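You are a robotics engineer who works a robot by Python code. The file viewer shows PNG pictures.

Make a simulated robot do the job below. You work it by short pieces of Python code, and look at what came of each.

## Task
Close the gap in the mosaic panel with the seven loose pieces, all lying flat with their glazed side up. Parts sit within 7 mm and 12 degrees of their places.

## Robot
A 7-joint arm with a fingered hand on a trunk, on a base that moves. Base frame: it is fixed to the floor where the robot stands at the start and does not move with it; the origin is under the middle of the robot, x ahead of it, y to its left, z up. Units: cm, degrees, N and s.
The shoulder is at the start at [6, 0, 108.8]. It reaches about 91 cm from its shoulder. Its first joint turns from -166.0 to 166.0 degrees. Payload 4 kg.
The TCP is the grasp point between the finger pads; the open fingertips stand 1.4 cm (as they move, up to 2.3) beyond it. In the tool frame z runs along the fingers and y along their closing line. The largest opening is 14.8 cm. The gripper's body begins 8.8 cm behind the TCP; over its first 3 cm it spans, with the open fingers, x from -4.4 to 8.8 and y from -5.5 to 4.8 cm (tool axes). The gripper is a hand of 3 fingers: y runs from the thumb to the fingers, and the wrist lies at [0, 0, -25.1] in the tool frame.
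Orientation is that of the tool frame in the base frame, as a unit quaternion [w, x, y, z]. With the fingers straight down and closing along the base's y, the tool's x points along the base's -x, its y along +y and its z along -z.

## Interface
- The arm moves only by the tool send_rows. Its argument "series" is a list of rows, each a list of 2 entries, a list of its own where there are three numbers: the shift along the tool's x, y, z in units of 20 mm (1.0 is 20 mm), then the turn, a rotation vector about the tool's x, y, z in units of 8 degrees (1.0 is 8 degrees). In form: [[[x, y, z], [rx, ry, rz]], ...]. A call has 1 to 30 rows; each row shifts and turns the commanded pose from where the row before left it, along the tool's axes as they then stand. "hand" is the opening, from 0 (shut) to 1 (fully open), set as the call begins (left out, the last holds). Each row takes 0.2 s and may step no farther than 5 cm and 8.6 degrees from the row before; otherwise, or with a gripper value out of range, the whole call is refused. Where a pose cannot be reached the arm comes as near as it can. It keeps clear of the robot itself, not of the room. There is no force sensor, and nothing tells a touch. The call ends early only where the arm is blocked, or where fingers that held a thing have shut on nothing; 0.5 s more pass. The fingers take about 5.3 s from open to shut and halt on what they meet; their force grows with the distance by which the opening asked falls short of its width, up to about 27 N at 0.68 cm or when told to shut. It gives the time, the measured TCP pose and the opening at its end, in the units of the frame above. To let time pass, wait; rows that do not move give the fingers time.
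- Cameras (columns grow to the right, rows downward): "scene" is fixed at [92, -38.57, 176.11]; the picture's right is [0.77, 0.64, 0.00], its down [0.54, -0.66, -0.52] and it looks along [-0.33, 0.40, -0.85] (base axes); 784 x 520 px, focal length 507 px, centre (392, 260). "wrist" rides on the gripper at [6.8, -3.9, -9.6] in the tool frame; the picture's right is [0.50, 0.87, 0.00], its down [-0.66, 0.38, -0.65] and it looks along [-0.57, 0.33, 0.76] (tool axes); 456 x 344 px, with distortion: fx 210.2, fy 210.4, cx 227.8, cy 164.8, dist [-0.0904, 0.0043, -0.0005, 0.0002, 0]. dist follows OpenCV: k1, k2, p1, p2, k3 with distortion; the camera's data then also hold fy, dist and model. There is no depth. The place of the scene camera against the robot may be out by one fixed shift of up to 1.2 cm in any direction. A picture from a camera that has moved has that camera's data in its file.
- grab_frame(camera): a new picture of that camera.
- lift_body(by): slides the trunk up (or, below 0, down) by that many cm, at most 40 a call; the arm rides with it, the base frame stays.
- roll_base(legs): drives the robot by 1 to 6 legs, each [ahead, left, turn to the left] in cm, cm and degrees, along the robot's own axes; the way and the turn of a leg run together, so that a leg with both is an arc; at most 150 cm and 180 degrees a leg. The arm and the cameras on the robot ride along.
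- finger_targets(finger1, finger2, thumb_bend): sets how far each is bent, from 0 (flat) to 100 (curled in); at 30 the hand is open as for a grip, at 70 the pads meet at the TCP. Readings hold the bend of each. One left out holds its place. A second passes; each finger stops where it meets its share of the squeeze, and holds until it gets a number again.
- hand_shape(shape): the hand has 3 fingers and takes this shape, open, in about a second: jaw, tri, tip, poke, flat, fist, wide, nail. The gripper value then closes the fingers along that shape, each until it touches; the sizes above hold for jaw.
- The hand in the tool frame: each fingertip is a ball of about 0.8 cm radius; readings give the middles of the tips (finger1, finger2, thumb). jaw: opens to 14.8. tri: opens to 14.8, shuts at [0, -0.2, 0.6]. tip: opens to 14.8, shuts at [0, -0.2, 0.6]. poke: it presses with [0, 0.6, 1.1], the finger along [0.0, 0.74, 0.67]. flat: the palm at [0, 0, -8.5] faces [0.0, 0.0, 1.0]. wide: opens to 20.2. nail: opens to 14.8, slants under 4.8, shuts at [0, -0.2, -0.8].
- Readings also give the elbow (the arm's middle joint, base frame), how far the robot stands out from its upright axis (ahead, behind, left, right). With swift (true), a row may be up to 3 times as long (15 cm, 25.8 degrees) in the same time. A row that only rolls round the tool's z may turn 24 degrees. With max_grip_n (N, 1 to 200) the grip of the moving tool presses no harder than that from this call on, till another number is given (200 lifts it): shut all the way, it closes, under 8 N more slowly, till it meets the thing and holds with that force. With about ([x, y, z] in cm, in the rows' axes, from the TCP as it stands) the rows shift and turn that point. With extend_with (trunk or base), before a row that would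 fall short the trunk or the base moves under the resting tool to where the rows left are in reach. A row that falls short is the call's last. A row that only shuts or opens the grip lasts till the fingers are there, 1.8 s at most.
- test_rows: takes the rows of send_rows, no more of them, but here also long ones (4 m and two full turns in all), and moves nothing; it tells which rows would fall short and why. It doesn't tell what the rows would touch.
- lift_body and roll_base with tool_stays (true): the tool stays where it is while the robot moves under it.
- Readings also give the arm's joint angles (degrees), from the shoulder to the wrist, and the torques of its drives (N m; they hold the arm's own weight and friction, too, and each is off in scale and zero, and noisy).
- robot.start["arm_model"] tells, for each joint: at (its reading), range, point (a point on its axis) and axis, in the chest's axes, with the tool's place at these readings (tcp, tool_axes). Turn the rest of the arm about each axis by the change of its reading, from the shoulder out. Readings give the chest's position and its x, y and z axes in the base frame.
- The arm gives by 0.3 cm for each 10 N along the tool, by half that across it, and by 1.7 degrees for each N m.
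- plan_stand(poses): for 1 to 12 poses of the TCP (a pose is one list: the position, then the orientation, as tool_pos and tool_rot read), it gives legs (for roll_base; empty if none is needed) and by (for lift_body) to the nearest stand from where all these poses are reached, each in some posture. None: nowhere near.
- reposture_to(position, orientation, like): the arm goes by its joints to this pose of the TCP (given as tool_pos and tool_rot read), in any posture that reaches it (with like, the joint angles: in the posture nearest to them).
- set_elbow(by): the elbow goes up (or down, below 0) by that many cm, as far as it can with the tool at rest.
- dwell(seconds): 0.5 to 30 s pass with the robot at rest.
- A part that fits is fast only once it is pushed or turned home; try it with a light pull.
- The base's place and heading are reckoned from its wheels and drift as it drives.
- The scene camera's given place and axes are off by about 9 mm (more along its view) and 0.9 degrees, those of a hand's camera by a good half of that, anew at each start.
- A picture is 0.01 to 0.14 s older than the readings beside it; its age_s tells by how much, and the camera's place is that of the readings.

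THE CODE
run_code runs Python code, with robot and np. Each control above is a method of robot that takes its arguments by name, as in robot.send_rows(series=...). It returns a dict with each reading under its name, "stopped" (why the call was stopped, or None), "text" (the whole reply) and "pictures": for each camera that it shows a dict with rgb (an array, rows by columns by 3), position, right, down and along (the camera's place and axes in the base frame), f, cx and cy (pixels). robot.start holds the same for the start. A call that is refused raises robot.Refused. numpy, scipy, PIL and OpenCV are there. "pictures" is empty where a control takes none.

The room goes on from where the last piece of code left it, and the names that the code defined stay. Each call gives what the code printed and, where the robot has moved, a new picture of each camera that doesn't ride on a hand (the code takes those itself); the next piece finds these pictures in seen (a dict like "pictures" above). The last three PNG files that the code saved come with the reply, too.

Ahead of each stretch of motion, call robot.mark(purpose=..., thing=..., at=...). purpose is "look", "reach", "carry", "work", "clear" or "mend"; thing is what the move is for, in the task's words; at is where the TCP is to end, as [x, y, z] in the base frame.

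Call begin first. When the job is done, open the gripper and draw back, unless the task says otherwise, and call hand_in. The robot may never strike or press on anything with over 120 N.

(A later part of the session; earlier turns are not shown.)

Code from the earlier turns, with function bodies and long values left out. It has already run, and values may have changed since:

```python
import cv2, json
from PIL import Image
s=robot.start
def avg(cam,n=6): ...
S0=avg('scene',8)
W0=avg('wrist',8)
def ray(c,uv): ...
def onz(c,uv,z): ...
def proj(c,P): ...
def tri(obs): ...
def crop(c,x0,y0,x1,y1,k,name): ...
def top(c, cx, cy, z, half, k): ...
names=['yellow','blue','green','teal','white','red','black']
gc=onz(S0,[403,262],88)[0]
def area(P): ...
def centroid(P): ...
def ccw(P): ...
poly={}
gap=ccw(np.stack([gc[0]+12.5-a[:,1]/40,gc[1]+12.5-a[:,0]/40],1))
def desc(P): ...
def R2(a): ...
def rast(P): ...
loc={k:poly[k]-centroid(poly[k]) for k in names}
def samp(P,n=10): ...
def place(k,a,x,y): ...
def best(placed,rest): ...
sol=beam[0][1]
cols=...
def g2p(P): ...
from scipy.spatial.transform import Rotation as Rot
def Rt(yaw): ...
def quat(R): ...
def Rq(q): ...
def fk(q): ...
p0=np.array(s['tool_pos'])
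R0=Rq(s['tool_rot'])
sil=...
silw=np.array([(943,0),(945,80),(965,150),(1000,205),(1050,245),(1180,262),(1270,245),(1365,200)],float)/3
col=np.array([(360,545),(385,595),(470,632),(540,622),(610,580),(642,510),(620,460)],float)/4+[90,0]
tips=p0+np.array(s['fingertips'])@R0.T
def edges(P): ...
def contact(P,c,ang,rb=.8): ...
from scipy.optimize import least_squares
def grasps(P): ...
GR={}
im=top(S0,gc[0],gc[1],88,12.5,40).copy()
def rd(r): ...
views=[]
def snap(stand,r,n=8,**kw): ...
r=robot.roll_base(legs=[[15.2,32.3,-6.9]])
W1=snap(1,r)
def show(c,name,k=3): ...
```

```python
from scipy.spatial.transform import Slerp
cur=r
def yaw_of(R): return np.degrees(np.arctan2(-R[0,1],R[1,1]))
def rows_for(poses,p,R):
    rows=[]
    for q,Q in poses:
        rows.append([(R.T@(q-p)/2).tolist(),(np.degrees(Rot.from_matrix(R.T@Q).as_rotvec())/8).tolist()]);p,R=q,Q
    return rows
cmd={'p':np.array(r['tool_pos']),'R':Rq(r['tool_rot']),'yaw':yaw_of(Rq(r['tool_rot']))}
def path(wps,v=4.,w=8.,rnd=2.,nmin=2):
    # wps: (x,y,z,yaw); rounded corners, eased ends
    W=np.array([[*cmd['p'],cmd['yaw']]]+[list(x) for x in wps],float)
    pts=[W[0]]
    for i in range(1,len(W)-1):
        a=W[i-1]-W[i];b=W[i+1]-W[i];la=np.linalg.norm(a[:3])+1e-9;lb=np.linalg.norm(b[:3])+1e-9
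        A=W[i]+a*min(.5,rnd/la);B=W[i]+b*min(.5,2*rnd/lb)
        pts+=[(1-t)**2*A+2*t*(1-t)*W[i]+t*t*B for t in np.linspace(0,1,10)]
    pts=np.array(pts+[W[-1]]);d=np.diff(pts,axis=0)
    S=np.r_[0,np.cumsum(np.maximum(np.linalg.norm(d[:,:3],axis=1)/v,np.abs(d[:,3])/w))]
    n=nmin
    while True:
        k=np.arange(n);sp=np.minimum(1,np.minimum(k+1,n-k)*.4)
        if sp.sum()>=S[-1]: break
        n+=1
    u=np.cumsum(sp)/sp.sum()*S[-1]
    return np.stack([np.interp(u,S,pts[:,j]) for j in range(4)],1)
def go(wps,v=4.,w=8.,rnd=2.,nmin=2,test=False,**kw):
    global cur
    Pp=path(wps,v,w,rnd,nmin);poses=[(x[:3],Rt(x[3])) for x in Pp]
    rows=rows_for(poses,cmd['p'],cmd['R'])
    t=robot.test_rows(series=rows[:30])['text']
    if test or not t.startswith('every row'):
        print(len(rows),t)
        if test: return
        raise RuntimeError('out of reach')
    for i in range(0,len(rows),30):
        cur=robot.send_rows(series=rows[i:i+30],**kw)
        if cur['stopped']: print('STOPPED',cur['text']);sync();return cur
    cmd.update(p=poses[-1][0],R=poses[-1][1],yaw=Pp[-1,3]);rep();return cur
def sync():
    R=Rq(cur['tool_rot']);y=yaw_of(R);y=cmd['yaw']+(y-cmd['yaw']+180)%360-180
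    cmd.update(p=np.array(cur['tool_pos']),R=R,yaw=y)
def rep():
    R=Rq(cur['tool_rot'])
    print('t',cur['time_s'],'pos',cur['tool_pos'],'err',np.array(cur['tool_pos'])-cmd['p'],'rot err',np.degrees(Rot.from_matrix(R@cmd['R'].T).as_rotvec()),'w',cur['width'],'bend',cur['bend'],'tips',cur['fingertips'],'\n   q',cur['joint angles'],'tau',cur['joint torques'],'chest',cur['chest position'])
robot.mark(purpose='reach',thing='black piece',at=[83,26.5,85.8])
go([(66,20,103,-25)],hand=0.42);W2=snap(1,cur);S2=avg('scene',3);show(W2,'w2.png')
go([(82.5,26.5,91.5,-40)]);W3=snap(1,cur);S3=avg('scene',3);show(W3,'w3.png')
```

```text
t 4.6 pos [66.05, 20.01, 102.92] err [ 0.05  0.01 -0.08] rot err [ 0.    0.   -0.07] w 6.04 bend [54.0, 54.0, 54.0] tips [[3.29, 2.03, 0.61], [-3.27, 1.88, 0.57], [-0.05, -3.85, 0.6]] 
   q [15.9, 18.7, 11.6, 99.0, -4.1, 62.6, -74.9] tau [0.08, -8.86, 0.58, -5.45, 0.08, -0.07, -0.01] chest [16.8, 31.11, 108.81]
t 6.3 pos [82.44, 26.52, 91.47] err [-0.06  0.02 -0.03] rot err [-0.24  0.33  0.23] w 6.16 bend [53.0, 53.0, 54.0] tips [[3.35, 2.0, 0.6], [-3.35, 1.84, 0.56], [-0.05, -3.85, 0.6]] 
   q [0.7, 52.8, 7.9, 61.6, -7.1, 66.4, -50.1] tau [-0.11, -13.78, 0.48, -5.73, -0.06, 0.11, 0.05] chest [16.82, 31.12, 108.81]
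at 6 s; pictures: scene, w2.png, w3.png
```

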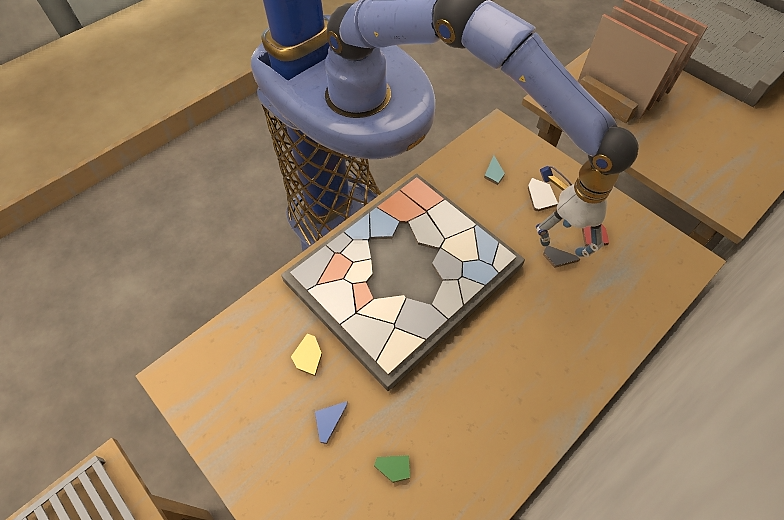

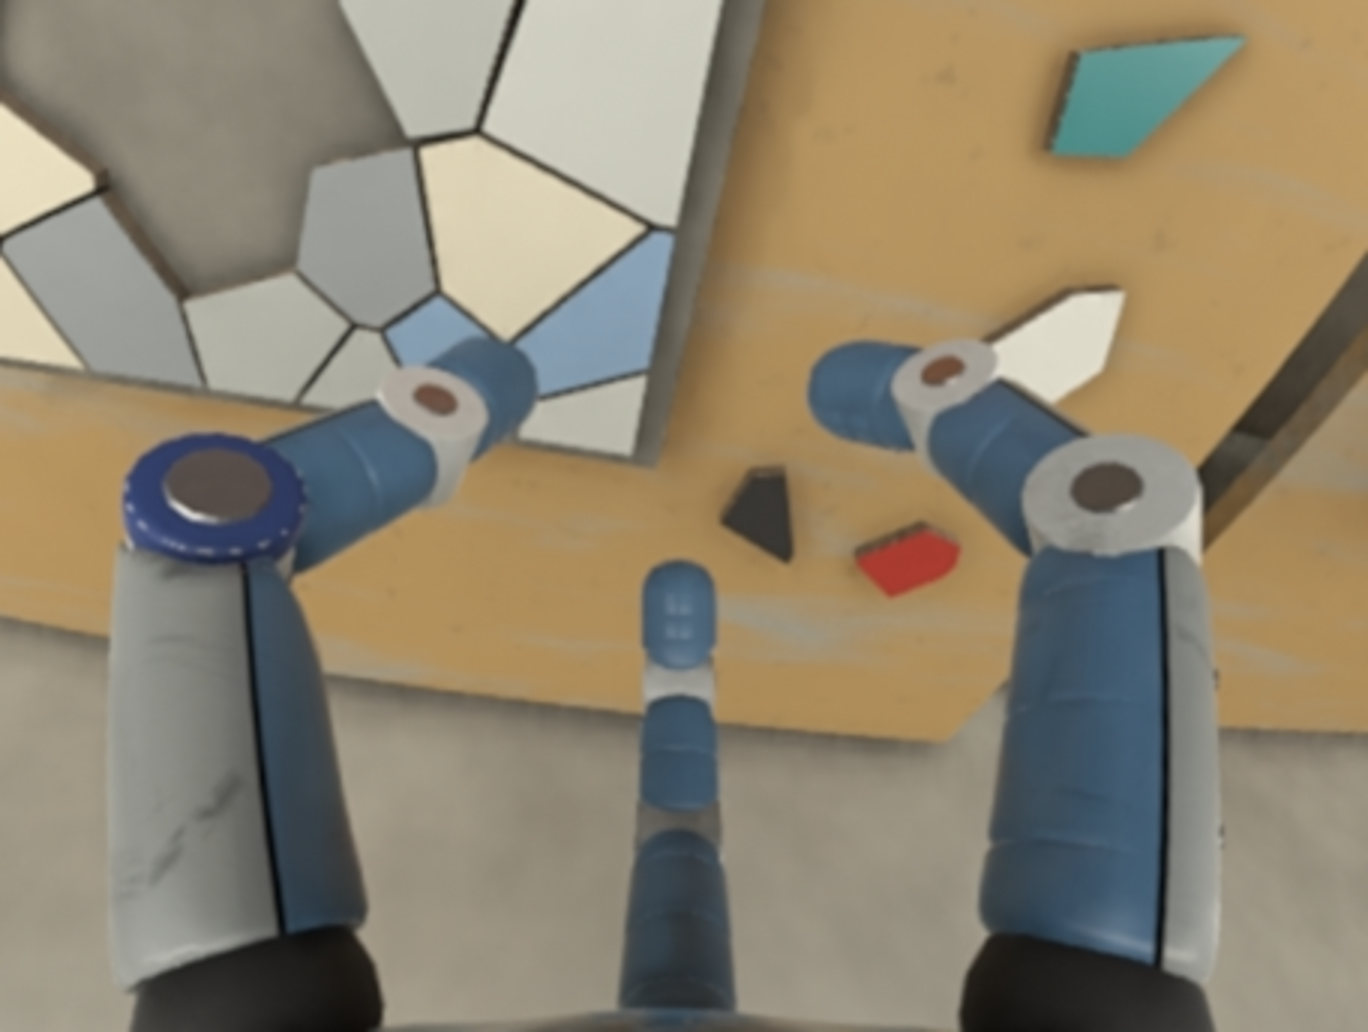

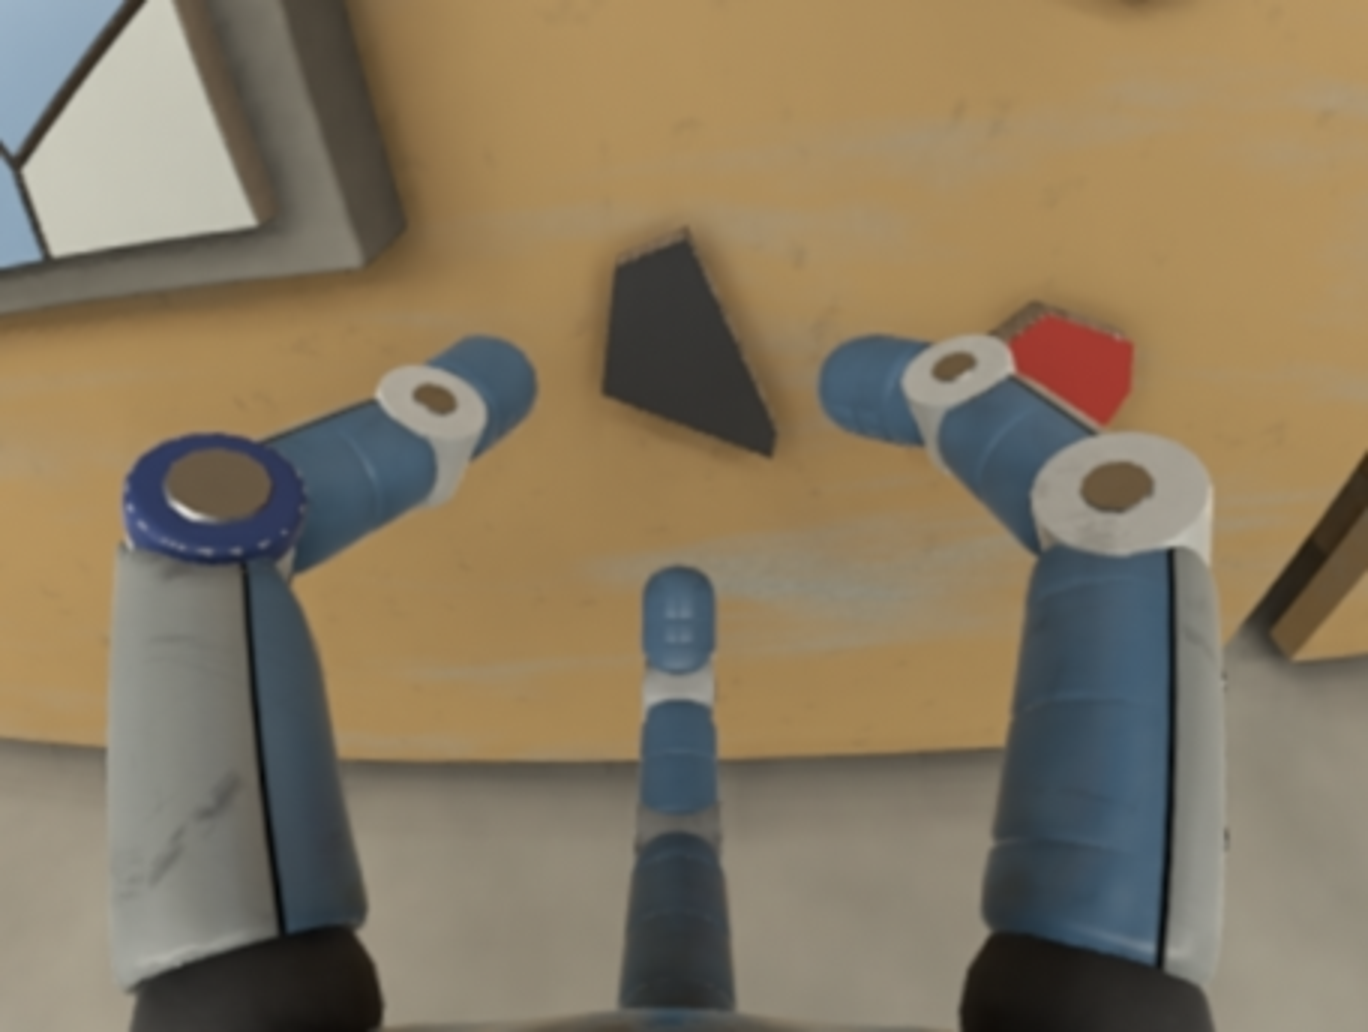

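```python
from scipy.special import ndtr
J=[((322,178),(303,242)),((303,242),(138,298)),((303,242),(320,322)),((320,322),(140,485)),((320,322),(398,392)),((447,197),(480,335)),((480,335),(398,392)),((517,341),(630,218)),((517,341),(575,408)),((762,235),(750,365)),((398,392),(400,562)),((140,485),(330,576)),((330,576),(400,562)),((330,576),(235,795)),((235,795),(78,765)),((232,797),(205,1040)),((235,795),(378,838)),((405,878),(412,1065)),((620,943),(478,1075)),((640,943),(703,1016)),((703,1016),(695,1098)),((703,1016),(826,1011)),((826,1011),(825,905)),((825,905),(738,838)),((825,905),(947,873)),((947,873),(940,805)),((940,805),(880,752)),((940,805),(1067,664)),((1067,664),(930,647)),((1067,664),(1180,686)),((1067,664),(985,450)),((985,450),(808,502)),((995,438),(1218,385)),((995,438),(942,256)),((947,873),(1078,969)),((1078,969),(847,1037)),((847,1037),(840,1115))]
def pn(ji): ji=np.atleast_2d(np.array(ji,float));return np.stack([82-ji[:,1]/30,25-ji[:,0]/30,np.full(len(ji),88.)],1)
# nominal mount
def camR(c): 
    U,_,V=np.linalg.svd(np.stack([c['right'],c['down'],c['along']],1));return U@V
for c in views: print(c['tR'].T@(c['position']-c['tp']),np.degrees(Rot.from_matrix(c['tR'].T@camR(c)).as_rotvec()))
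Mp=np.mean([c['tR'].T@(c['position']-c['tp']) for c in views],0);MR=Rot.from_matrix([c['tR'].T@camR(c) for c in views]).mean().as_matrix()
def rv(x): return cv2.Rodrigues(np.radians(np.array(x,float)))[0]
PAR={'m':np.zeros(6),'s':np.zeros(6),'z':np.array([88.,85.]),'st0':np.zeros(3),'st1':np.zeros(3),'st2':np.zeros(3)}
PIV=np.array([60.,4,0])
def tool_w(c,P=None):
    P=P or PAR
    R=camR(c)@MR.T if '_R' not in c else c['_R'];c['_R']=R
    p=c['tp'];st=P['st%d'%c['stand']];Q=rv([0,0,st[2]]);p=Q@(p-PIV)+PIV+[st[0],st[1],0];R=Q@R
    n=P.get(id(c))
    if n is not None: p=p+n[:3];R=rv(n[3:])@R
    return p,R
def cam(c,P=None):
    P=P or PAR;d=dict(c)
    if 'dist' in c:
        p,R=tool_w(c,P);pos=p+R@(Mp+P['m'][:3]);C=R@rv(P['m'][3:])@MR
    else: pos=c['position']+P['s'][:3];C=rv(P['s'][3:])@SR
    d.update(position=pos,right=C[:,0],down=C[:,1],along=C[:,2]);return d
SR=camR(S0)
def u3(p): return (np.array(p,float)+.5)/3-.5
def sp(j): return proj(S0,pn(j))[0]
def spp(k,i): return proj(S0,np.r_[poly[k][i],85])[0]
print({k:poly[k].round(1).tolist() for k in ('black','teal','red')})
man=[(0,[(S0,sp((155,158))),(W1,u3((622,547))),(W2,u3((633,456))),(W3,u3((257,225)))]),
(0,[(S0,sp((303,242))),(W1,u3((578,512))),(W3,u3((18,165)))]),
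(0,[(S0,sp((330,576))),(W0,u3((783,627))),(W1,u3((609,403))),(W2,u3((479,131)))]),
(0,[(S0,sp((140,485))),(W1,u3((672,462))),(W2,u3((652,228)))]),
(0,[(S0,sp((985,450))),(W0,u3((556,577))),(W1,u3((298,352))),(W2,u3((2,240)))]),
(0,[(S0,sp((1078,969))),(W0,u3((604,427))),(W1,u3((259,73)))]),
(0,[(S0,sp((825,905))),(W0,u3((688,485))),(W1,u3((398,161)))]),
(0,[(S0,sp((45,1022))),(W0,u3((950,566))),(W1,u3((824,267)))]),
(0,[(S0,sp((235,795))),(W0,u3((853,591))),(W1,u3((687,333)))])]
tipman=[(W0,[(1103,284),(680,697),(253,284)]),(W2,[(859,390),(679,597),(487,386)]),(W3,[(869,386),(679,602),(487,386)])]
def pack(keys): return np.concatenate([PAR[k] for k in keys])
def unpack(x,keys):
    P=dict(PAR);i=0
    for k in keys: n=len(PAR[k]);P[k]=x[i:i+n];i+=n
    return P
keys=['m','s','z','st0']
def res(x):
    P=unpack(x,keys);o=[P['m']/.35,P['s']/[1,1,1,.6,.6,.6],P['st0']/[.7,.7,.7]]
    for zi,ob in man:
        X=np.array([onz(cam(c,P),uv,P['z'][zi])[0] for c,uv in ob]);w=np.array([c['f']/np.linalg.norm(X[0]-c['position']) for c,uv in ob]);m=(X*w[:,None]**2).sum(0)/(w**2).sum()
        o+=[(proj(cam(c,P),m)[0]-uv)/.5 for c,uv in ob]
    for c,t in tipman:
        p,R=tool_w(c,P);o.append((proj(cam(c,P),p+c['tips']@R.T)-u3(t)).ravel()/2)
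    return np.concatenate(o)
o=least_squares(res,pack(keys));PAR=unpack(o.x,keys);print(PAR);print(o.fun)
```

```text
[ 6.83 -3.95 -9.66] [-36.79 -21.41  57.3 ]
[ 6.77 -3.99 -9.52] [-37.   -21.36  57.3 ]
[ 6.88 -3.9  -9.45] [-37.1  -21.37  57.19]
[ 6.82 -4.02 -9.46] [-36.91 -21.43  57.41]
{'black': [[86.0, 30.0], [79.7, 28.5], [80.2, 26.2], [83.7, 25.1], [86.9, 29.8]], 'teal': [[56.4, 43.0], [58.4, 36.2], [62.0, 36.4], [61.7, 39.6]], 'red': [[87.4, 40.5], [86.2, 41.0], [84.5, 40.6], [83.4, 37.8], [86.2, 34.2], [89.6, 37.4]]}
{'m': array([0.07, 0.26, 0.25, 0.27, 0.06, 0.41]), 's': array([ 0.13, -0.56,  0.44, -0.54, -0.19,  0.21]), 'z': array([  87.72, -771.43]), 'st0': array([-0.06, -0.21, -0.53]), 'st1': array([0., 0., 0.]), 'st2': array([0., 0., 0.])}
[ 0.2   0.75  0.72  0.77  0.16  1.17  0.13 -0.56  0.44 -0.89 -0.31  0.35 -0.09 -0.31 -0.76 -0.41 -0.34  0.26  1.42  0.06 -0.77 -0.2   0.29  0.6  -0.11 -0.26
  0.12 -0.34 -0.3   0.48 -0.36 -2.24 -1.43 -0.25  0.16  1.19  0.19  0.02  0.3   0.32 -1.13  0.27  0.7   0.06  0.75  0.43  0.1  -0.27 -0.2   0.25 -0.58  0.39
 -0.39 -0.07 -0.44 -0.45  0.45 -1.17 -0.21  0.03  1.13 -0.06 -0.01 -0.11  0.84  2.83 -0.09 -0.93  0.09 -0.04 -0.48 -1.23  0.7   0.1  -0.57 -0.11 -0.89  0.01
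 -0.16 -0.63  0.06  0.64  0.17  0.04 -0.26  0.84  0.74 -0.86  0.35 -0.47 -0.81  0.84  0.74]
at 6 s; pictures: none, as the robot has not moved
```

```python
g=robot.grab_frame(camera='wrist');print(g['text'],g['taken']);c=g['pictures']['wrist'];print(c['position'],W3['position'],W3['tp'])
r=robot.dwell(seconds=0.5);print(rd(r));c=robot.grab_frame(camera='wrist')['pictures']['wrist']
R=Rq(r['tool_rot']);print(c['position'],R.T@(c['position']-r['tool_pos']),np.degrees(Rot.from_matrix(R.T@camR(c)).as_rotvec()))
```

```text
taken 
[ 74.68  27.83 100.97] [ 74.68  27.83 100.97] [82.44 26.52 91.47]
{'stopped': None, 'time_s': 6.8, 'tool_pos': [82.4, 26.51, 91.49], 'tool_rot': [-0.001, 0.34, 0.94, -0.002], 'width': 6.16, 'bend': [53.0, 53.0, 54.0], 'fingertips': [[3.35, 2.0, 0.6], [-3.35, 1.84, 0.56], [-0.05, -3.85, 0.6]], 'joint angles': [0.8, 52.5, 7.9, 62.1, -7.1, 66.0, -50.1], 'joint torques': [-0.21, -13.9, 0.78, -5.42, -0.01, -0.09, 0.0], 'robot x, y, heading': [16.73, 31.01, -6.9], 'chest position': [16.8, 31.12, 108.81]}
[ 74.63  27.9  100.85] [ 6.87 -3.94 -9.34] [-37.05 -21.28  57.34]
at 7 s; pictures: scene
```

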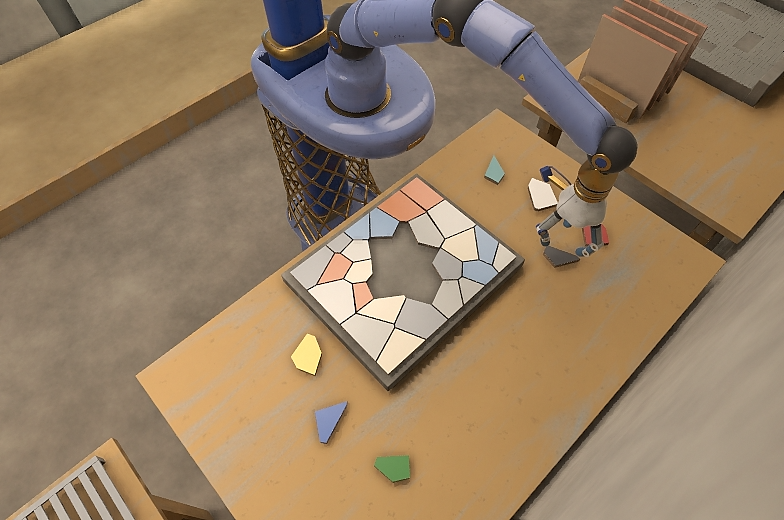

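```python
cur=r;W4=snap(1,cur)
Mp=np.array([6.83,-3.94,-9.57])
PAR['z'][1]=84.8
def tool_w(c,P=None):
    P=P or PAR
    if '_p' not in c:
        c['_R']=Rot.from_matrix([camR(c)@MR.T,c['tR']]).mean().as_matrix();c['_p']=.6*c['tp']+.4*(c['position']-c['_R']@Mp)
    R=c['_R'];p=c['_p'];st=P['st%d'%c['stand']];Q=rv([0,0,st[2]]);p=Q@(p-PIV)+PIV+[st[0],st[1],0];R=Q@R
    n=P.get(c.get('id'))
    if n is not None: p=p+n[:3];R=rv(n[3:])@R
    return p,R
def reg():
    for i,c in enumerate(views):
        c['id']='v%d'%i;PAR.setdefault(c['id'],np.zeros(6))
reg();S0['id']='S0'
def conv(P,z0,z1): return onz(cam(S0),proj(S0,np.c_[P[:,:2],np.full(len(P),z0)]),z1)[:,:2]
LINES={}
for i,(a,b) in enumerate(J): LINES['j',i]=dict(ab=conv(pn([a,b]),88,PAR['z'][0]),zi=0,kind='joint')
g_=conv(gap,88,PAR['z'][0])
for i in range(len(g_)): LINES['gap',i]=dict(ab=np.array([g_[(i+1)%len(g_)],g_[i]]),zi=0,kind='step')   # top lies left of a->b
oc=ccw(conv(pn([(155,158),(1230,290),(1120,1148),(45,1022)]),88,PAR['z'][0]))
for i in range(4): LINES['out',i]=dict(ab=np.array([oc[i],oc[(i+1)%4]]),zi=0,kind='step')
for k in names:
    q=conv(poly[k],85,PAR['z'][1])
    for i in range(len(q)): LINES[k,i]=dict(ab=np.array([q[i],q[(i+1)%len(q)]]),zi=1,kind='step')
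def fmask(c):
    m=np.zeros(c['rgb'].shape[:2],np.uint8)
    if 'dist' not in c: return m|c.get('extra',0)
    p,R=tool_w(c);cc=cam(c)
    for t in c['tips']:
        u=np.r_[t[:2]/np.linalg.norm(t[:2]),0];r_=np.linalg.norm(t[:2])
        j3=t+u*(.55 if r_<7 else .2)+[0,0,-1.85];j2=u*(4.3+.33*r_)+[0,0,-4.1];j1=u*3.8+[0,0,-8.6]
        for a,b,ra,rb in ((t,j3,1.02,1.25),(j3,j2,1.25,1.4),(j2,j1,1.4,1.3)):
            for s_ in np.linspace(0,1,8):
                X=p+R@(a+(b-a)*s_);d=X-cc['position'];d/=np.linalg.norm(d);e1=np.cross(d,[0,0,1]);e1/=np.linalg.norm(e1);e2=np.cross(d,e1);an=np.linspace(0,6.28,16)[:,None]
                Y=X+(ra+(rb-ra)*s_)*(np.cos(an)*e1+np.sin(an)*e2);Q=Y-cc['position']
                ok=Q@cc['along']>.45*np.linalg.norm(Q,axis=1)
                if ok.sum()>2: cv2.fillConvexPoly(m,proj(cc,Y[ok]).round().astype(np.int32),1)
    m[330:]=1
    return m|c.get('extra',0)
TH=.9
def measure(c,cc,ab,z,kind,mask,rng=3.,seg=9,endpx=3,wj=.22,cut=None):
    img=c.setdefault('_f',c['rgb'].astype(np.float32));H,Wd=mask.shape;sig=.85 if 'dist' in c else .5
    a,b=ab;L=np.linalg.norm(b-a);t=(b-a)/L;no=np.array([t[1],-t[0],0]);A=np.r_[a,z];T=np.r_[t,0]
    ss=np.linspace(0,L,max(8,int(L*30)));X=A+ss[:,None]*T;Q=X-cc['position']
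    ok=Q@cc['along']>.5*np.linalg.norm(Q,axis=1)
    if ok.sum()<3: return []
    ss=ss[ok];uv=proj(cc,X[ok]);al=np.r_[0,np.cumsum(np.linalg.norm(np.diff(uv,axis=0),axis=1))]
    ep=endpx if 'dist' in c else 2
    if al[-1]<2*ep+1.5: return []
    n=max(1,int((al[-1]-2*ep)/seg));bd=np.linspace(ep,al[-1]-ep,n+1);out=[]
    for i in range(n):
        sv=np.interp(np.linspace(bd[i],bd[i+1],11),al,ss);Xs=A+sv[:,None]*T;U=proj(cc,Xs);tt=U[6]-U[4];tt/=np.linalg.norm(tt);nn=np.array([tt[1],-tt[0]])
        k=(proj(cc,Xs[5]+.1*no)[0]-U[5])@nn*10
        if k<0: nn=-nn;k=-k
        if kind=='joint': e0,e1=-wj*k/2,wj*k/2;lo,hi=e0-rng-2,e1+rng+2
        else:
            e0=0;e1=max(0,(proj(cc,Xs[5]-[0,0,TH])[0]-U[5])@nn)
            if cut is not None: e1=cut*k
            lo,hi=-rng-2,min(e1,3)+rng+2
        of=np.arange(lo,hi,.5);M=(U[:,None,:]+of[None,:,None]*nn).astype(np.float32)
        if M.min()<1 or M[...,0].max()>Wd-2 or M[...,1].max()>H-2 or mask[M[...,1].round().astype(int),M[...,0].round().astype(int)].any(): continue
        pr=cv2.remap(img,M[...,0],M[...,1],cv2.INTER_LINEAR).mean(0)
        cs=np.arange(-rng,rng+.01,.05);F0=ndtr((of[None]-cs[:,None]-e0)/sig);F1=ndtr((of[None]-cs[:,None]-e1)/sig)
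        B=np.stack([1-F0,F0-F1,F1],2);lam=np.array([1e-3,.3,1e-2]);pri=np.array([pr[0],[40,33,25] if kind=='joint' or cut is not None else [85,68,48],pr[-1]])
        co=np.linalg.solve(B.transpose(0,2,1)@B+np.diag(lam),B.transpose(0,2,1)@pr+lam[:,None]*pri)
        er=((B@co-pr)**2).sum((1,2))+(lam[:,None]*(co-pri)**2).sum((1,2));j=er.argmin();tot=((pr-pr.mean(0))**2).sum()
        if j in(0,len(cs)-1) or er[j]>.3*tot or tot<len(of)*100: continue
        out.append(U[5]+cs[j]*nn)
    return out
OBS={}
def observe(c,rng=3.):
    cc=cam(c);mk=fmask(c);o={}
    for key,l in LINES.items():
        if key[0] in c.get('gone',()) or key in c.get('skip',()): continue
        u=measure(c,cc,l['ab'],PAR['z'][l['zi']],l['kind'],mk,rng)
        if u: o[key]=np.array(u)
    OBS[c['id']]=(c,o)
def ba(free=None,ids=None,upd=True):
    global PAR
    ids=ids or list(OBS);LK=list(LINES);data=[]
    for i in ids:
        c,o=OBS[i]
        if not o: continue
        uv=np.vstack(list(o.values()));li=np.concatenate([[LK.index(k)]*len(v) for k,v in o.items()])
        d=ray(dict(c,right=np.eye(3)[0],down=np.eye(3)[1],along=np.eye(3)[2]),uv);data.append((c,uv,d,li))
    A=np.array([LINES[k]['ab'][0] for k in LK]);Bq=np.array([LINES[k]['ab'][1] for k in LK]);Ln=np.linalg.norm(Bq-A,axis=1);T=(Bq-A)/Ln[:,None];Nn=np.stack([T[:,1],-T[:,0]],1);Z=np.array([LINES[k]['zi'] for k in LK]);Mid=(A+Bq)/2
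    li=np.concatenate([x[3] for x in data])
    def back(P):
        X=[]
        for c,uv,d,l in data:
            cc=cam(c,P);D=d@np.stack([cc['right'],cc['down'],cc['along']]);X.append(cc['position']+D*((P['z'][Z[l]]-cc['position'][2])/D[:,2])[:,None])
        return X
    w=[]
    for (c,uv,d,l),X in zip(data,back(PAR)):
        cc=cam(c);u0=proj(cc,X);ut=proj(cc,X+.05*np.c_[T[l],0*l])-u0;un=proj(cc,X+.05*np.c_[Nn[l],0*l])-u0
        w.append(np.abs(ut[:,0]*un[:,1]-ut[:,1]*un[:,0])/np.linalg.norm(ut,axis=1)/.05)
    w=np.concatenate(w);rw=np.ones(len(w));nl=len(LK)
    def lines(P):
        X=np.vstack(back(P))[:,:2]-Mid[li];s_=(X*T[li]).sum(1)/Ln[li]*2;e=(X*Nn[li]).sum(1);W2_=(w*rw)**2
        bc=lambda v:np.bincount(li,v,nl)
        a,b,c_,d0,d1=bc(W2_)+1,bc(W2_*s_),bc(W2_*s_*s_)+8,bc(W2_*e),bc(W2_*e*s_);det=a*c_-b*b
        o0=(c_*d0-b*d1)/det;o1=(a*d1-b*d0)/det
        if not upd: o0=o0*0;o1=o1*0
        return (e-o0[li]-o1[li]*s_)*w,o0,o1
    keys=free or ['m','s','z','st0','st2']+[i for i in ids if i[0]=='v']
    def res(x):
        P=unpack(x,keys);o=[lines(P)[0]*rw/.45,P['m']/.35,P['s']/[1,1,1,.6,.6,.6],P['st0']/.7,P['st2']/1.5]
        o+=[P[i]/[.06,.06,.06,.1,.1,.1] for i in keys if i[0]=='v']
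        for c,t in tipman:
            p,R=tool_w(c,P);o.append((proj(cam(c,P),p+c['tips']@R.T)-u3(t)).ravel()/1.5)
        o.append(extra(P))
        return np.concatenate(o)
    for it in range(3):
        o=least_squares(res,pack(keys),method='lm');PAR=unpack(o.x,keys);e,o0,o1=lines(PAR);rw=1/np.sqrt(1+(e/.4)**2)
    if upd:
        for i,k in enumerate(LK): LINES[k]['ab']=np.array([A[i]+(o0[i]-o1[i])*Nn[i],Bq[i]+(o0[i]+o1[i])*Nn[i]])
    sd_=unpack(np.sqrt(np.diag(np.linalg.inv(o.jac.T@o.jac))),keys)
    i=0;rm={}
    for c,uv,d,l in data: rm[c['id']]=(len(l),round(float(np.median(np.abs(e[i:i+len(l)]))*1.48),2));i+=len(l)
    return rm,sd_
extra=lambda P:np.zeros(1)
import time;t0=time.time()
for rng in (4,2.5,2):
    for c in [S0]+views: observe(c,rng)
    rm,sd_=ba();print(rm,time.time()-t0)
for k in PAR: print(k,PAR[k],sd_[k])
def draw(c,name,k=3,polys=(),box=None):
    im=cv2.resize(c['rgb'],None,fx=k,fy=k,interpolation=cv2.INTER_CUBIC);cc=cam(c);f=lambda u:np.round(((u+.5)*k-.5)*8).astype(np.int32)
    cs,_=cv2.findContours(cv2.resize(fmask(c),None,fx=k,fy=k),cv2.RETR_LIST,cv2.CHAIN_APPROX_NONE);cv2.drawContours(im,cs,-1,(0,255,255),1)
    for key,u in OBS.get(c.get('id'),(0,{}))[1].items():
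        for q in f(u): cv2.circle(im,tuple(int(x) for x in q),16,(255,0,255),-1,shift=3)
    for P3,col in polys:
        cv2.polylines(im,[f(proj(cc,np.vstack([np.linspace(P3[i],P3[(i+1)%len(P3)],8) for i in range(len(P3))])))],True,col,1,cv2.LINE_AA,shift=3)
    if box: im=im[box[1]*k:box[3]*k,box[0]*k:box[2]*k]
    Image.fromarray(im).save(name)
draw(W2,'w2.png');draw(W4,'w3.png')
```

```text
{'S0': (196, 0.08), 'v0': (108, 0.15), 'v1': (148, 0.1), 'v2': (111, 0.07), 'v3': (46, 0.07), 'v4': (45, 0.07)} 0.732877254486084
{'S0': (196, 0.09), 'v0': (111, 0.13), 'v1': (147, 0.09), 'v2': (113, 0.04), 'v3': (46, 0.06), 'v4': (45, 0.05)} 1.3177320957183838
{'S0': (197, 0.08), 'v0': (110, 0.14), 'v1': (147, 0.08), 'v2': (113, 0.05), 'v3': (46, 0.05), 'v4': (46, 0.06)} 1.899057149887085
m [0.04 0.18 0.32 0.12 0.06 0.12] [0.04 0.04 0.06 0.08 0.1  0.13]
s [ 0.53 -0.64  0.1  -0.4   0.01  0.33] [0.3  0.27 0.24 0.14 0.14 0.15]
z [87.7  84.68] [0.08 0.09]
st0 [-0.02 -0.15 -0.22] [0.13 0.14 0.15]
st1 [0. 0. 0.] [0. 0. 0.]
st2 [0. 0. 0.] [1.5 1.5 1.5]
v0 [-0.   -0.   -0.01 -0.01  0.   -0.01] [0.06 0.06 0.05 0.08 0.08 0.1 ]
v1 [ 0.   -0.    0.02 -0.02  0.    0.01] [0.05 0.05 0.05 0.07 0.08 0.07]
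v2 [ 0.02  0.02  0.    0.04 -0.02 -0.02] [0.04 0.04 0.04 0.07 0.09 0.07]
v3 [-0.03  0.02 -0.03  0.01  0.03  0.06] [0.04 0.04 0.04 0.09 0.09 0.07]
v4 [-0.   -0.04  0.02 -0.02 -0.02 -0.05] [0.04 0.04 0.04 0.09 0.09 0.07]
at 7 s; pictures: w2.png, w3.png
```

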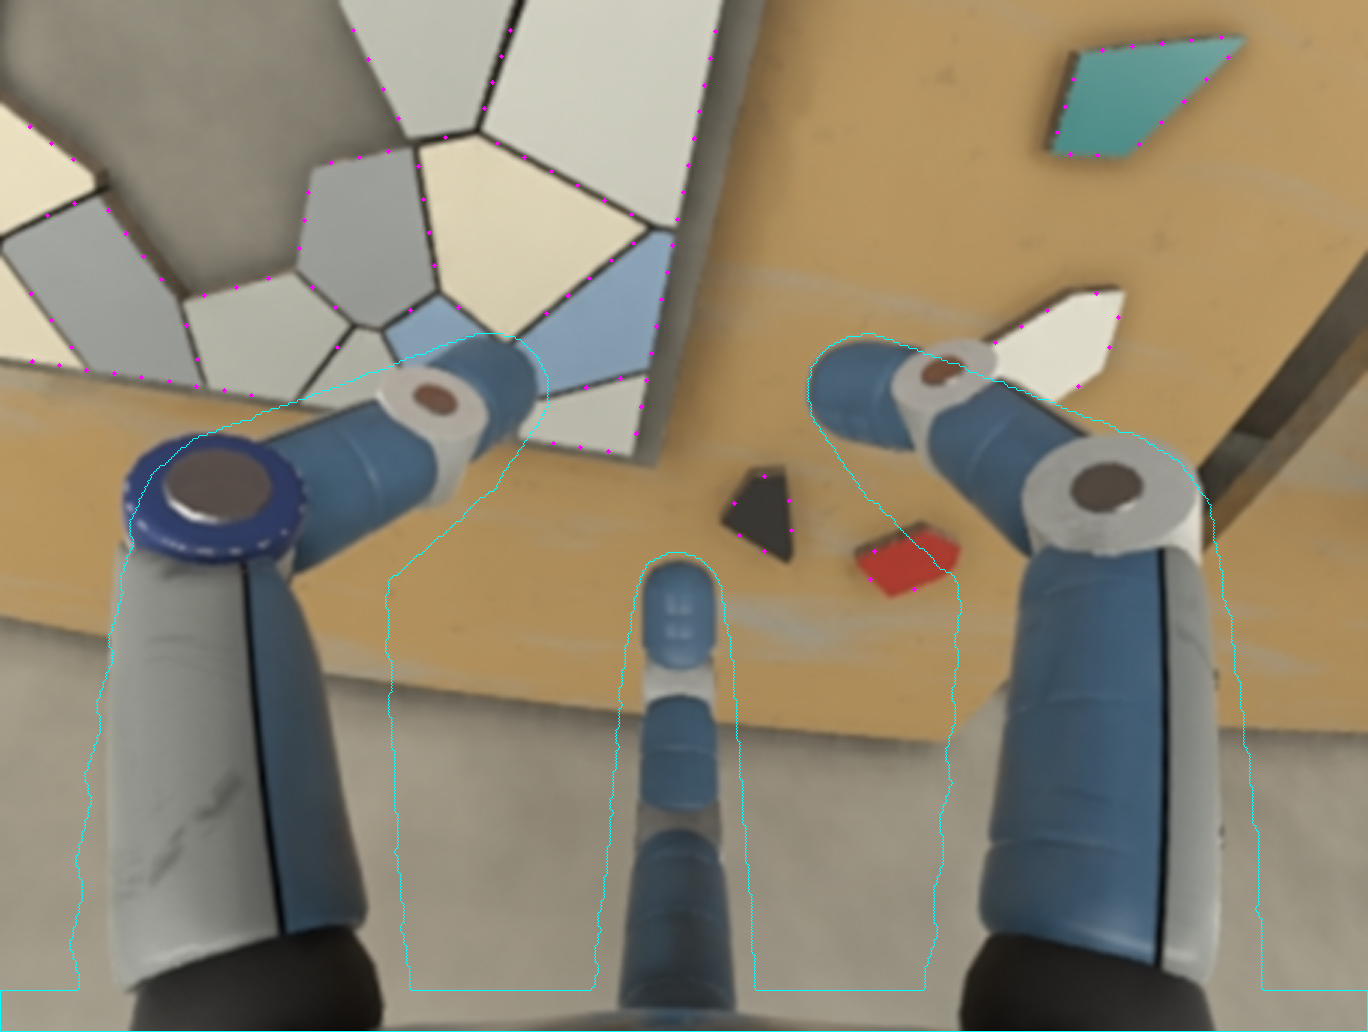

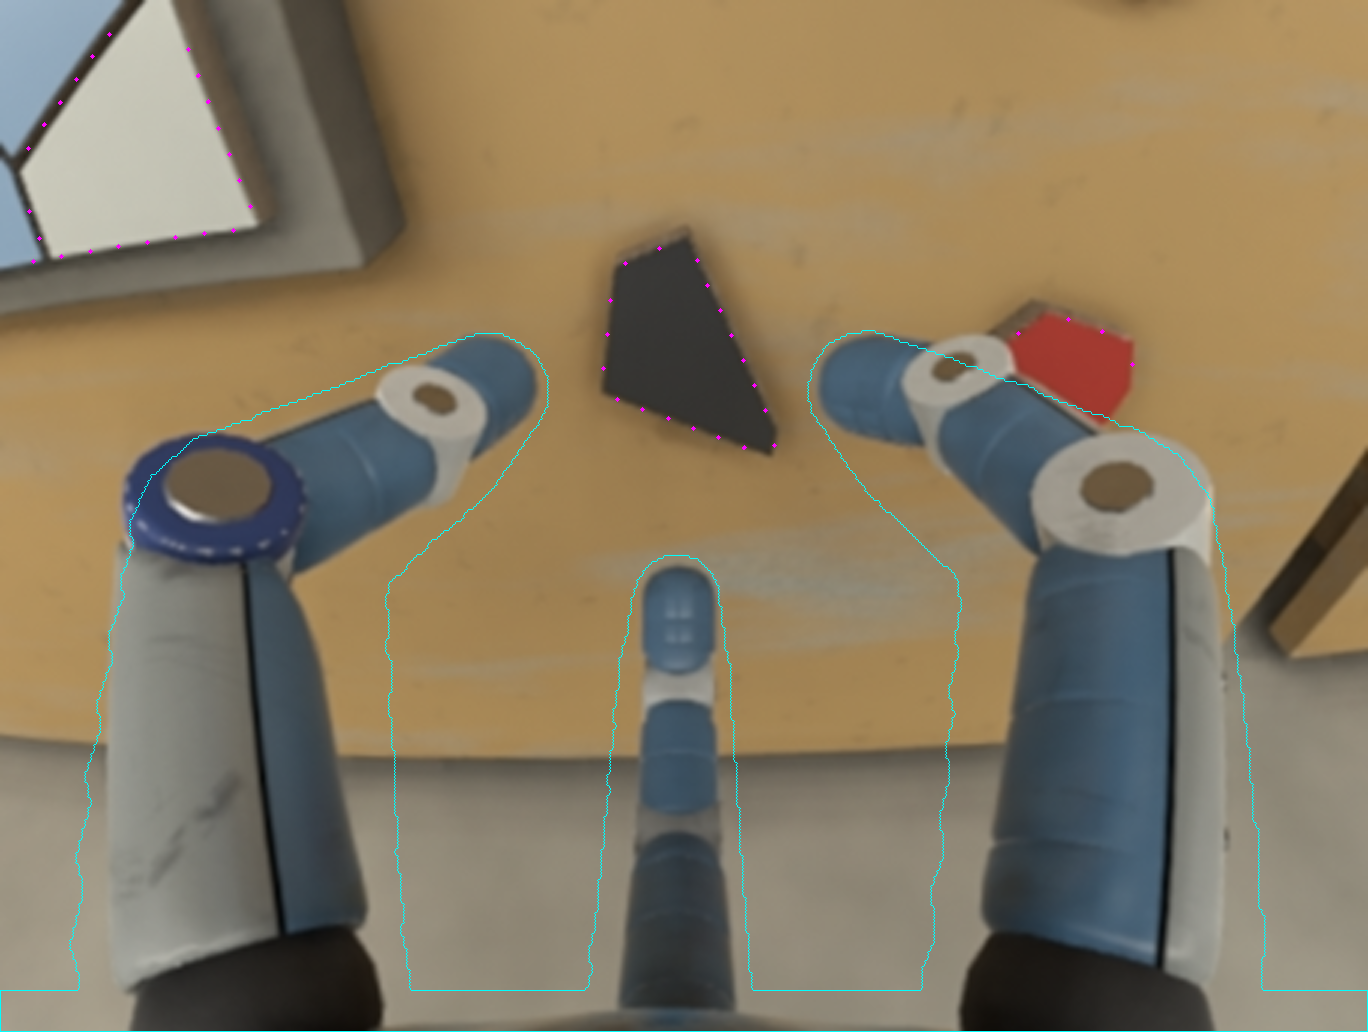

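```python
a=crop(W4,320,90,390,150,12,'a.png');b=crop(W4,50,30,145,100,10,'b.png')
def vert(c,utop,ubot,ztop):
    cc=cam(c);X=onz(cc,utop,ztop)[0];zs=np.arange(0,5,.01);e=np.linalg.norm(proj(cc,X-zs[:,None]*[0,0,1])-ubot,axis=1);return zs[e.argmin()],e.min(),X
print(tri([(cam(W3),u3((362,266))),(cam(W2),u3((657,466))),(cam(S0),np.array([470+(384+.5)/7-.5,140+(836+.5)/7-.5]))]))
print(vert(W3,u3((362,266)),u3((405,228)),86.8))
def getpoly(k):
    n=len([1 for q in LINES if q[0]==k]);V=[]
    for i in range(n):
        (a,b),(c_,d)=LINES[k,(i-1)%n]['ab'],LINES[k,i]['ab']
        if k=='gap': a,b,c_,d=b,a,d,c_
        n1=np.array([(b-a)[1],-(b-a)[0]])/np.linalg.norm(b-a);n2=np.array([(d-c_)[1],-(d-c_)[0]])/np.linalg.norm(d-c_)
        V.append(np.linalg.lstsq(np.vstack([n1,n2,.05*np.eye(2)]),np.r_[n1@b,n2@c_,.05*(b+c_)/2],rcond=None)[0])
    return np.array(V)
gapw=getpoly('gap');pw={k:getpoly(k) for k in names}
for k in names: print(k,centroid(pw[k]),round(area(pw[k]),1),desc(pw[k]))
print(area(gapw),desc(gapw));print(desc(getpoly('out')))
loc={k:pw[k]-centroid(pw[k]) for k in names}
def sdist(X,P):
    t,n,L=edges(P);D=X[:,None,:]-P[None];s_=np.clip((D*t).sum(2),0,L);d=np.linalg.norm(D-s_[...,None]*t,axis=2).min(1)
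    Q=np.roll(P,-1,0);x,y=X[:,:1],X[:,1:];ins=(((P[:,1]>y)!=(Q[:,1]>y))&(x<(Q[:,0]-P[:,0])*(y-P[:,1])/(Q[:,1]-P[:,1]+1e-12)+P[:,0])).sum(1)%2==1
    return np.where(ins,-d,d)
def esamp(P): 
    t,n,L=edges(P);return np.vstack([P[i]+np.linspace(.45,L[i]-.45,max(2,int(L[i]*1.5)))[:,None]*t[i] for i in range(len(P)) if L[i]>1])
def fitsol(sol):
    def res(x):
        pl={k:place(k,*x[3*i:3*i+3]) for i,k in enumerate(names)};o=[]
        for i,k in enumerate(names):
            X=esamp(loc[k])@R2(x[3*i]).T+x[3*i+1:3*i+3];o.append(np.min([-sdist(X,gapw)]+[sdist(X,pl[j]) for j in names if j!=k],0)-x[-1])
        return np.concatenate(o)
    o=least_squares(res,np.r_[np.concatenate([sol[k] for k in names]),.25],loss='soft_l1',f_scale=.05)
    print('joint',o.x[-1],'rms',o.fun.std(),o.fun.min(),o.fun.max());return {k:o.x[3*i:3*i+3] for i,k in enumerate(names)}
dg=centroid(gapw)-centroid(gap);SOL=fitsol({k:np.array(v)+[0,*dg] for k,v in sol.items()});print(SOL)
gc=np.r_[centroid(gapw),PAR['z'][0]]
im=top(cam(S0),gc[0],gc[1],gc[2],12.5,40).copy()
for k,v in SOL.items(): cv2.fillPoly(im,[g2p(place(k,*v)).round().astype(np.int32)],cols[k])
cv2.polylines(im,[g2p(gapw).round().astype(np.int32)],True,(255,0,255),1);Image.fromarray(im).save('sol.png')
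```

```text
(array([78.42, 19.76, 86.57]), [array([ 0.4, -1. ]), array([-0.4,  0.3]), array([ 0.1, -0. ])])
(np.float64(2.7600000000000002), np.float64(0.15682863548656611), array([78.42, 19.83, 86.8 ]))
yellow [ 57.75 -23.37] 30.1 <0:143> 3.7 <1:134> 1.7 <2:100> 5.5 <3:118> 2.6 <4:144> 3.7 <5:81> 4.4
blue [ 69.26 -29.6 ] 21.4 <0:94> 5.3 <1:116> 1.1 <2:104> 8.3 <3:46> 6.4
green [ 83.19 -28.24] 19.2 <0:90> 5.5 <1:109> 1.4 <2:113> 4.0 <3:129> 3.0 <4:99> 3.6
teal [59.48 37.41] 21.2 <0:42> 7.1 <1:103> 3.7 <2:86> 3.4 <3:128> 6.3
white [71.68 38.38] 39.7 <0:128> 4.4 <1:90> 2.6 <2:148> 6.4 <3:130> 0.7 <4:128> 5.1 <5:96> 5.8
red [86.41 36.44] 26.1 <0:147> 1.6 <1:146> 1.4 <2:130> 3.0 <3:118> 4.9 <4:83> 5.0 <5:97> 3.8
black [83.31 26.42] 19.6 <0:149> 6.7 <1:91> 2.0 <2:124> 3.8 <3:105> 5.7 <4:72> 0.9
204.51578440149942 <0:235> 4.0 <1:80> 4.8 <2:232> 5.7 <3:114> 1.7 <4:110> 4.4 <5:244> 4.4 <6:123> 1.0 <7:141> 4.7 <8:180> 3.4 <9:223> 2.4 <10:119> 4.2 <11:107> 5.9 <12:242> 0.7 <13:143> 5.2 <14:97> 6.1 <15:129> 4.5
<0:90> 36.0 <1:90> 29.1 <2:90> 36.1 <3:90> 29.1
joint 0.2652767854077488 rms 0.02997648637657339 -0.191301774829136 0.09827470351105877
{'yellow': array([84.66, 61.07,  6.14]), 'blue': array([221.14,  61.33,   1.18]), 'green': array([286.98,  55.84,   7.95]), 'teal': array([218.34,  58.35,  -1.11]), 'white': array([324.73,  66.35,   1.33]), 'red': array([275.16,  54.47,   2.8 ]), 'black': array([351.84,  60.45,  -4.53])}
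at 7 s; pictures: a.png, b.png, sol.png
```

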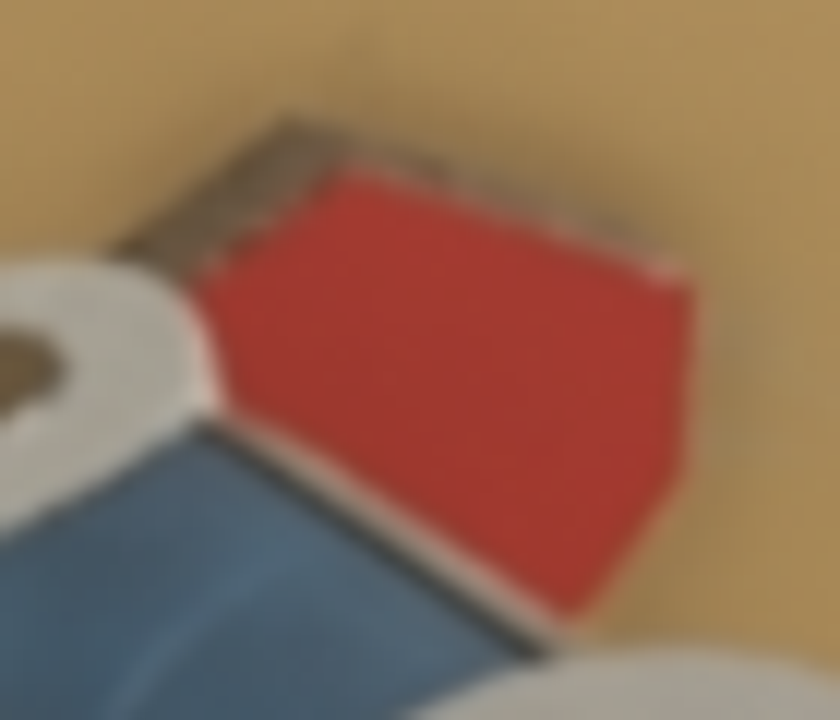

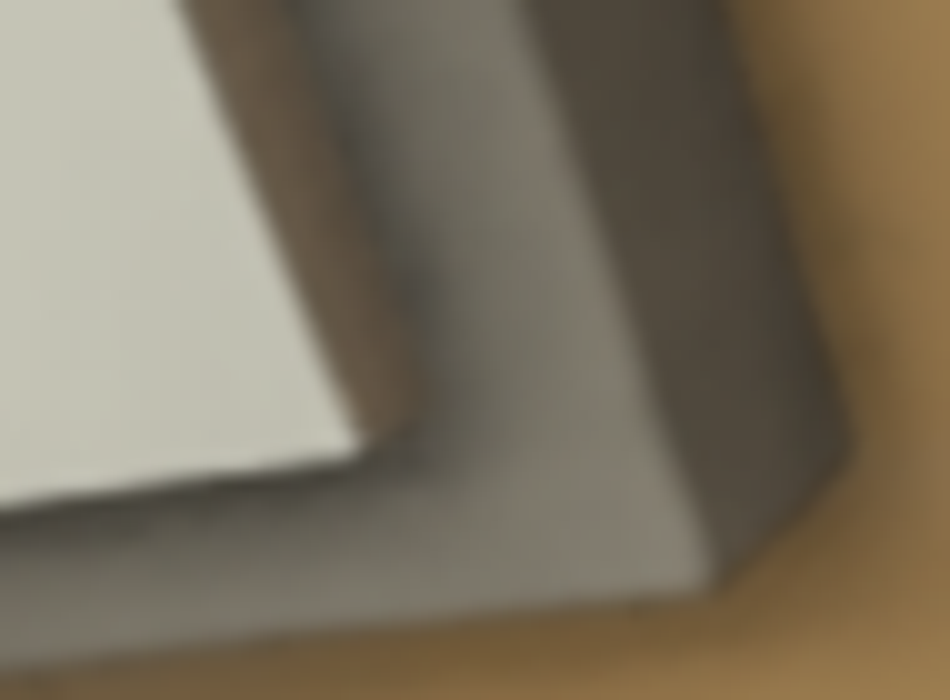

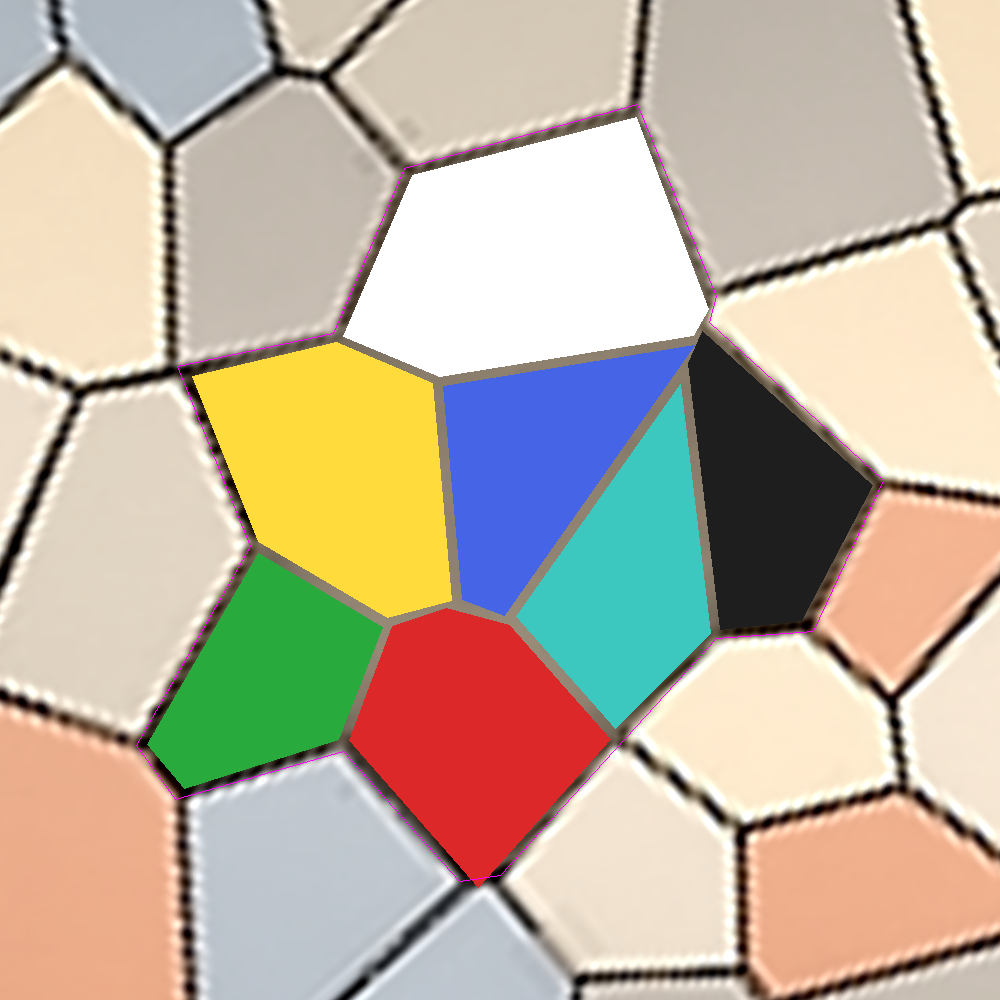

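```python
f=lambda p,k,o:(np.array(p)+.5)/k-.5+o
print(vert(W4,f((347,166),12,[320,90]),f((290,113),12,[320,90]),PAR['z'][1]))
print(vert(W4,f((365,452),10,[50,30]),f((425,403),10,[50,30]),PAR['z'][0]))
print(vert(W4,f((718,590),10,[50,30]),f((858,452),10,[50,30]),86.7))
print(vert(S0,f((197,297),7,[470,140]),f((193,316),7,[470,140]),PAR['z'][1]))
def showg(k,n=2):
    gs=grasps(pw[k]);kp=[]
    for g in gs:
        if all(abs((g['th']-h['th']+60)%120-60)>12 for h in kp): kp.append(g)
    for g in kp[:n]: print(k,{a:(np.round(b,2).tolist()) for a,b in g.items()})
    return kp
g=showg('black')[0]
```

```text
(np.float64(0.91), np.float64(0.18888544698314855), array([83.33, 36.54, 84.68]))
(np.float64(0.8200000000000001), np.float64(0.9728847927991763), array([76.89, 18.56, 87.7 ]))
(np.float64(2.88), np.float64(0.625739830982087), array([78.48, 19.83, 86.7 ]))
(np.float64(0.96), np.float64(0.15206910639329124), array([62.1 , 34.88, 84.68]))
black {'cost': 1.87, 'th': 108, 'c': [83.21, 25.94], 'r': 2.77, 'dev': [-3, 23, -22], 'mg': 1.38, 'w': [0.43, 0.21, 0.35], 'fn': [0.44, 0.3, 0.26], 'tq': -0.02}
black {'cost': 4.34, 'th': 2, 'c': [83.62, 26.08], 'r': 2.86, 'dev': [-36, -17, 9], 'mg': 1.45, 'w': [0.26, 0.44, 0.3], 'fn': [0.26, 0.44, 0.3], 'tq': -0.68}
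at 7 s; pictures: none, as the robot has not moved
```

```python
ZG=85.28
robot.mark(purpose='reach',thing='black piece',at=[*map(float,g['c']),ZG])
go([(*g['c'],88,-42),(*g['c'],ZG,-42)],v=1.5,rnd=1.5);W5=snap(1,cur);reg();show(W5,'w1.png')
def grip(h,n=1,**kw):
    global cur
    cur=robot.send_rows(series=[[[0,0,0],[0,0,0]]]*n,hand=h,**kw);print(cur['stopped']);rep()
grip(0,max_grip_n=6);W6=snap(1,cur,gone=['black']);reg();show(W6,'w2.png')
```

```text
t 8.2 pos [83.24, 25.94, 85.48] err [0.03 0.   0.2 ] rot err [ 0.07 -0.15 -0.09] w 6.18 bend [53.0, 53.0, 54.0] tips [[3.35, 2.0, 0.6], [-3.35, 1.84, 0.56], [-0.05, -3.85, 0.6]] 
   q [0.9, 59.1, 7.2, 60.2, -7.0, 61.1, -48.7] tau [-0.6, -11.62, 0.37, -4.1, -0.04, 0.0, 0.05] chest [16.76, 31.12, 108.83]
None
t 11.8 pos [82.95, 26.26, 85.53] err [-0.26  0.32  0.25] rot err [ 0.11 -0.04  0.06] w 0.0 bend [70.0, 70.0, 70.0] tips [[0.68, 0.43, 0.68], [-0.62, 0.35, 0.6], [-0.03, -0.6, 0.61]] 
   q [0.9, 59.0, 7.3, 60.3, -6.9, 61.2, -48.7] tau [0.34, -11.37, -0.07, -4.48, -0.27, -0.6, 0.03] chest [16.71, 31.07, 108.83]
at 12 s; pictures: scene, w1.png, w2.png
```

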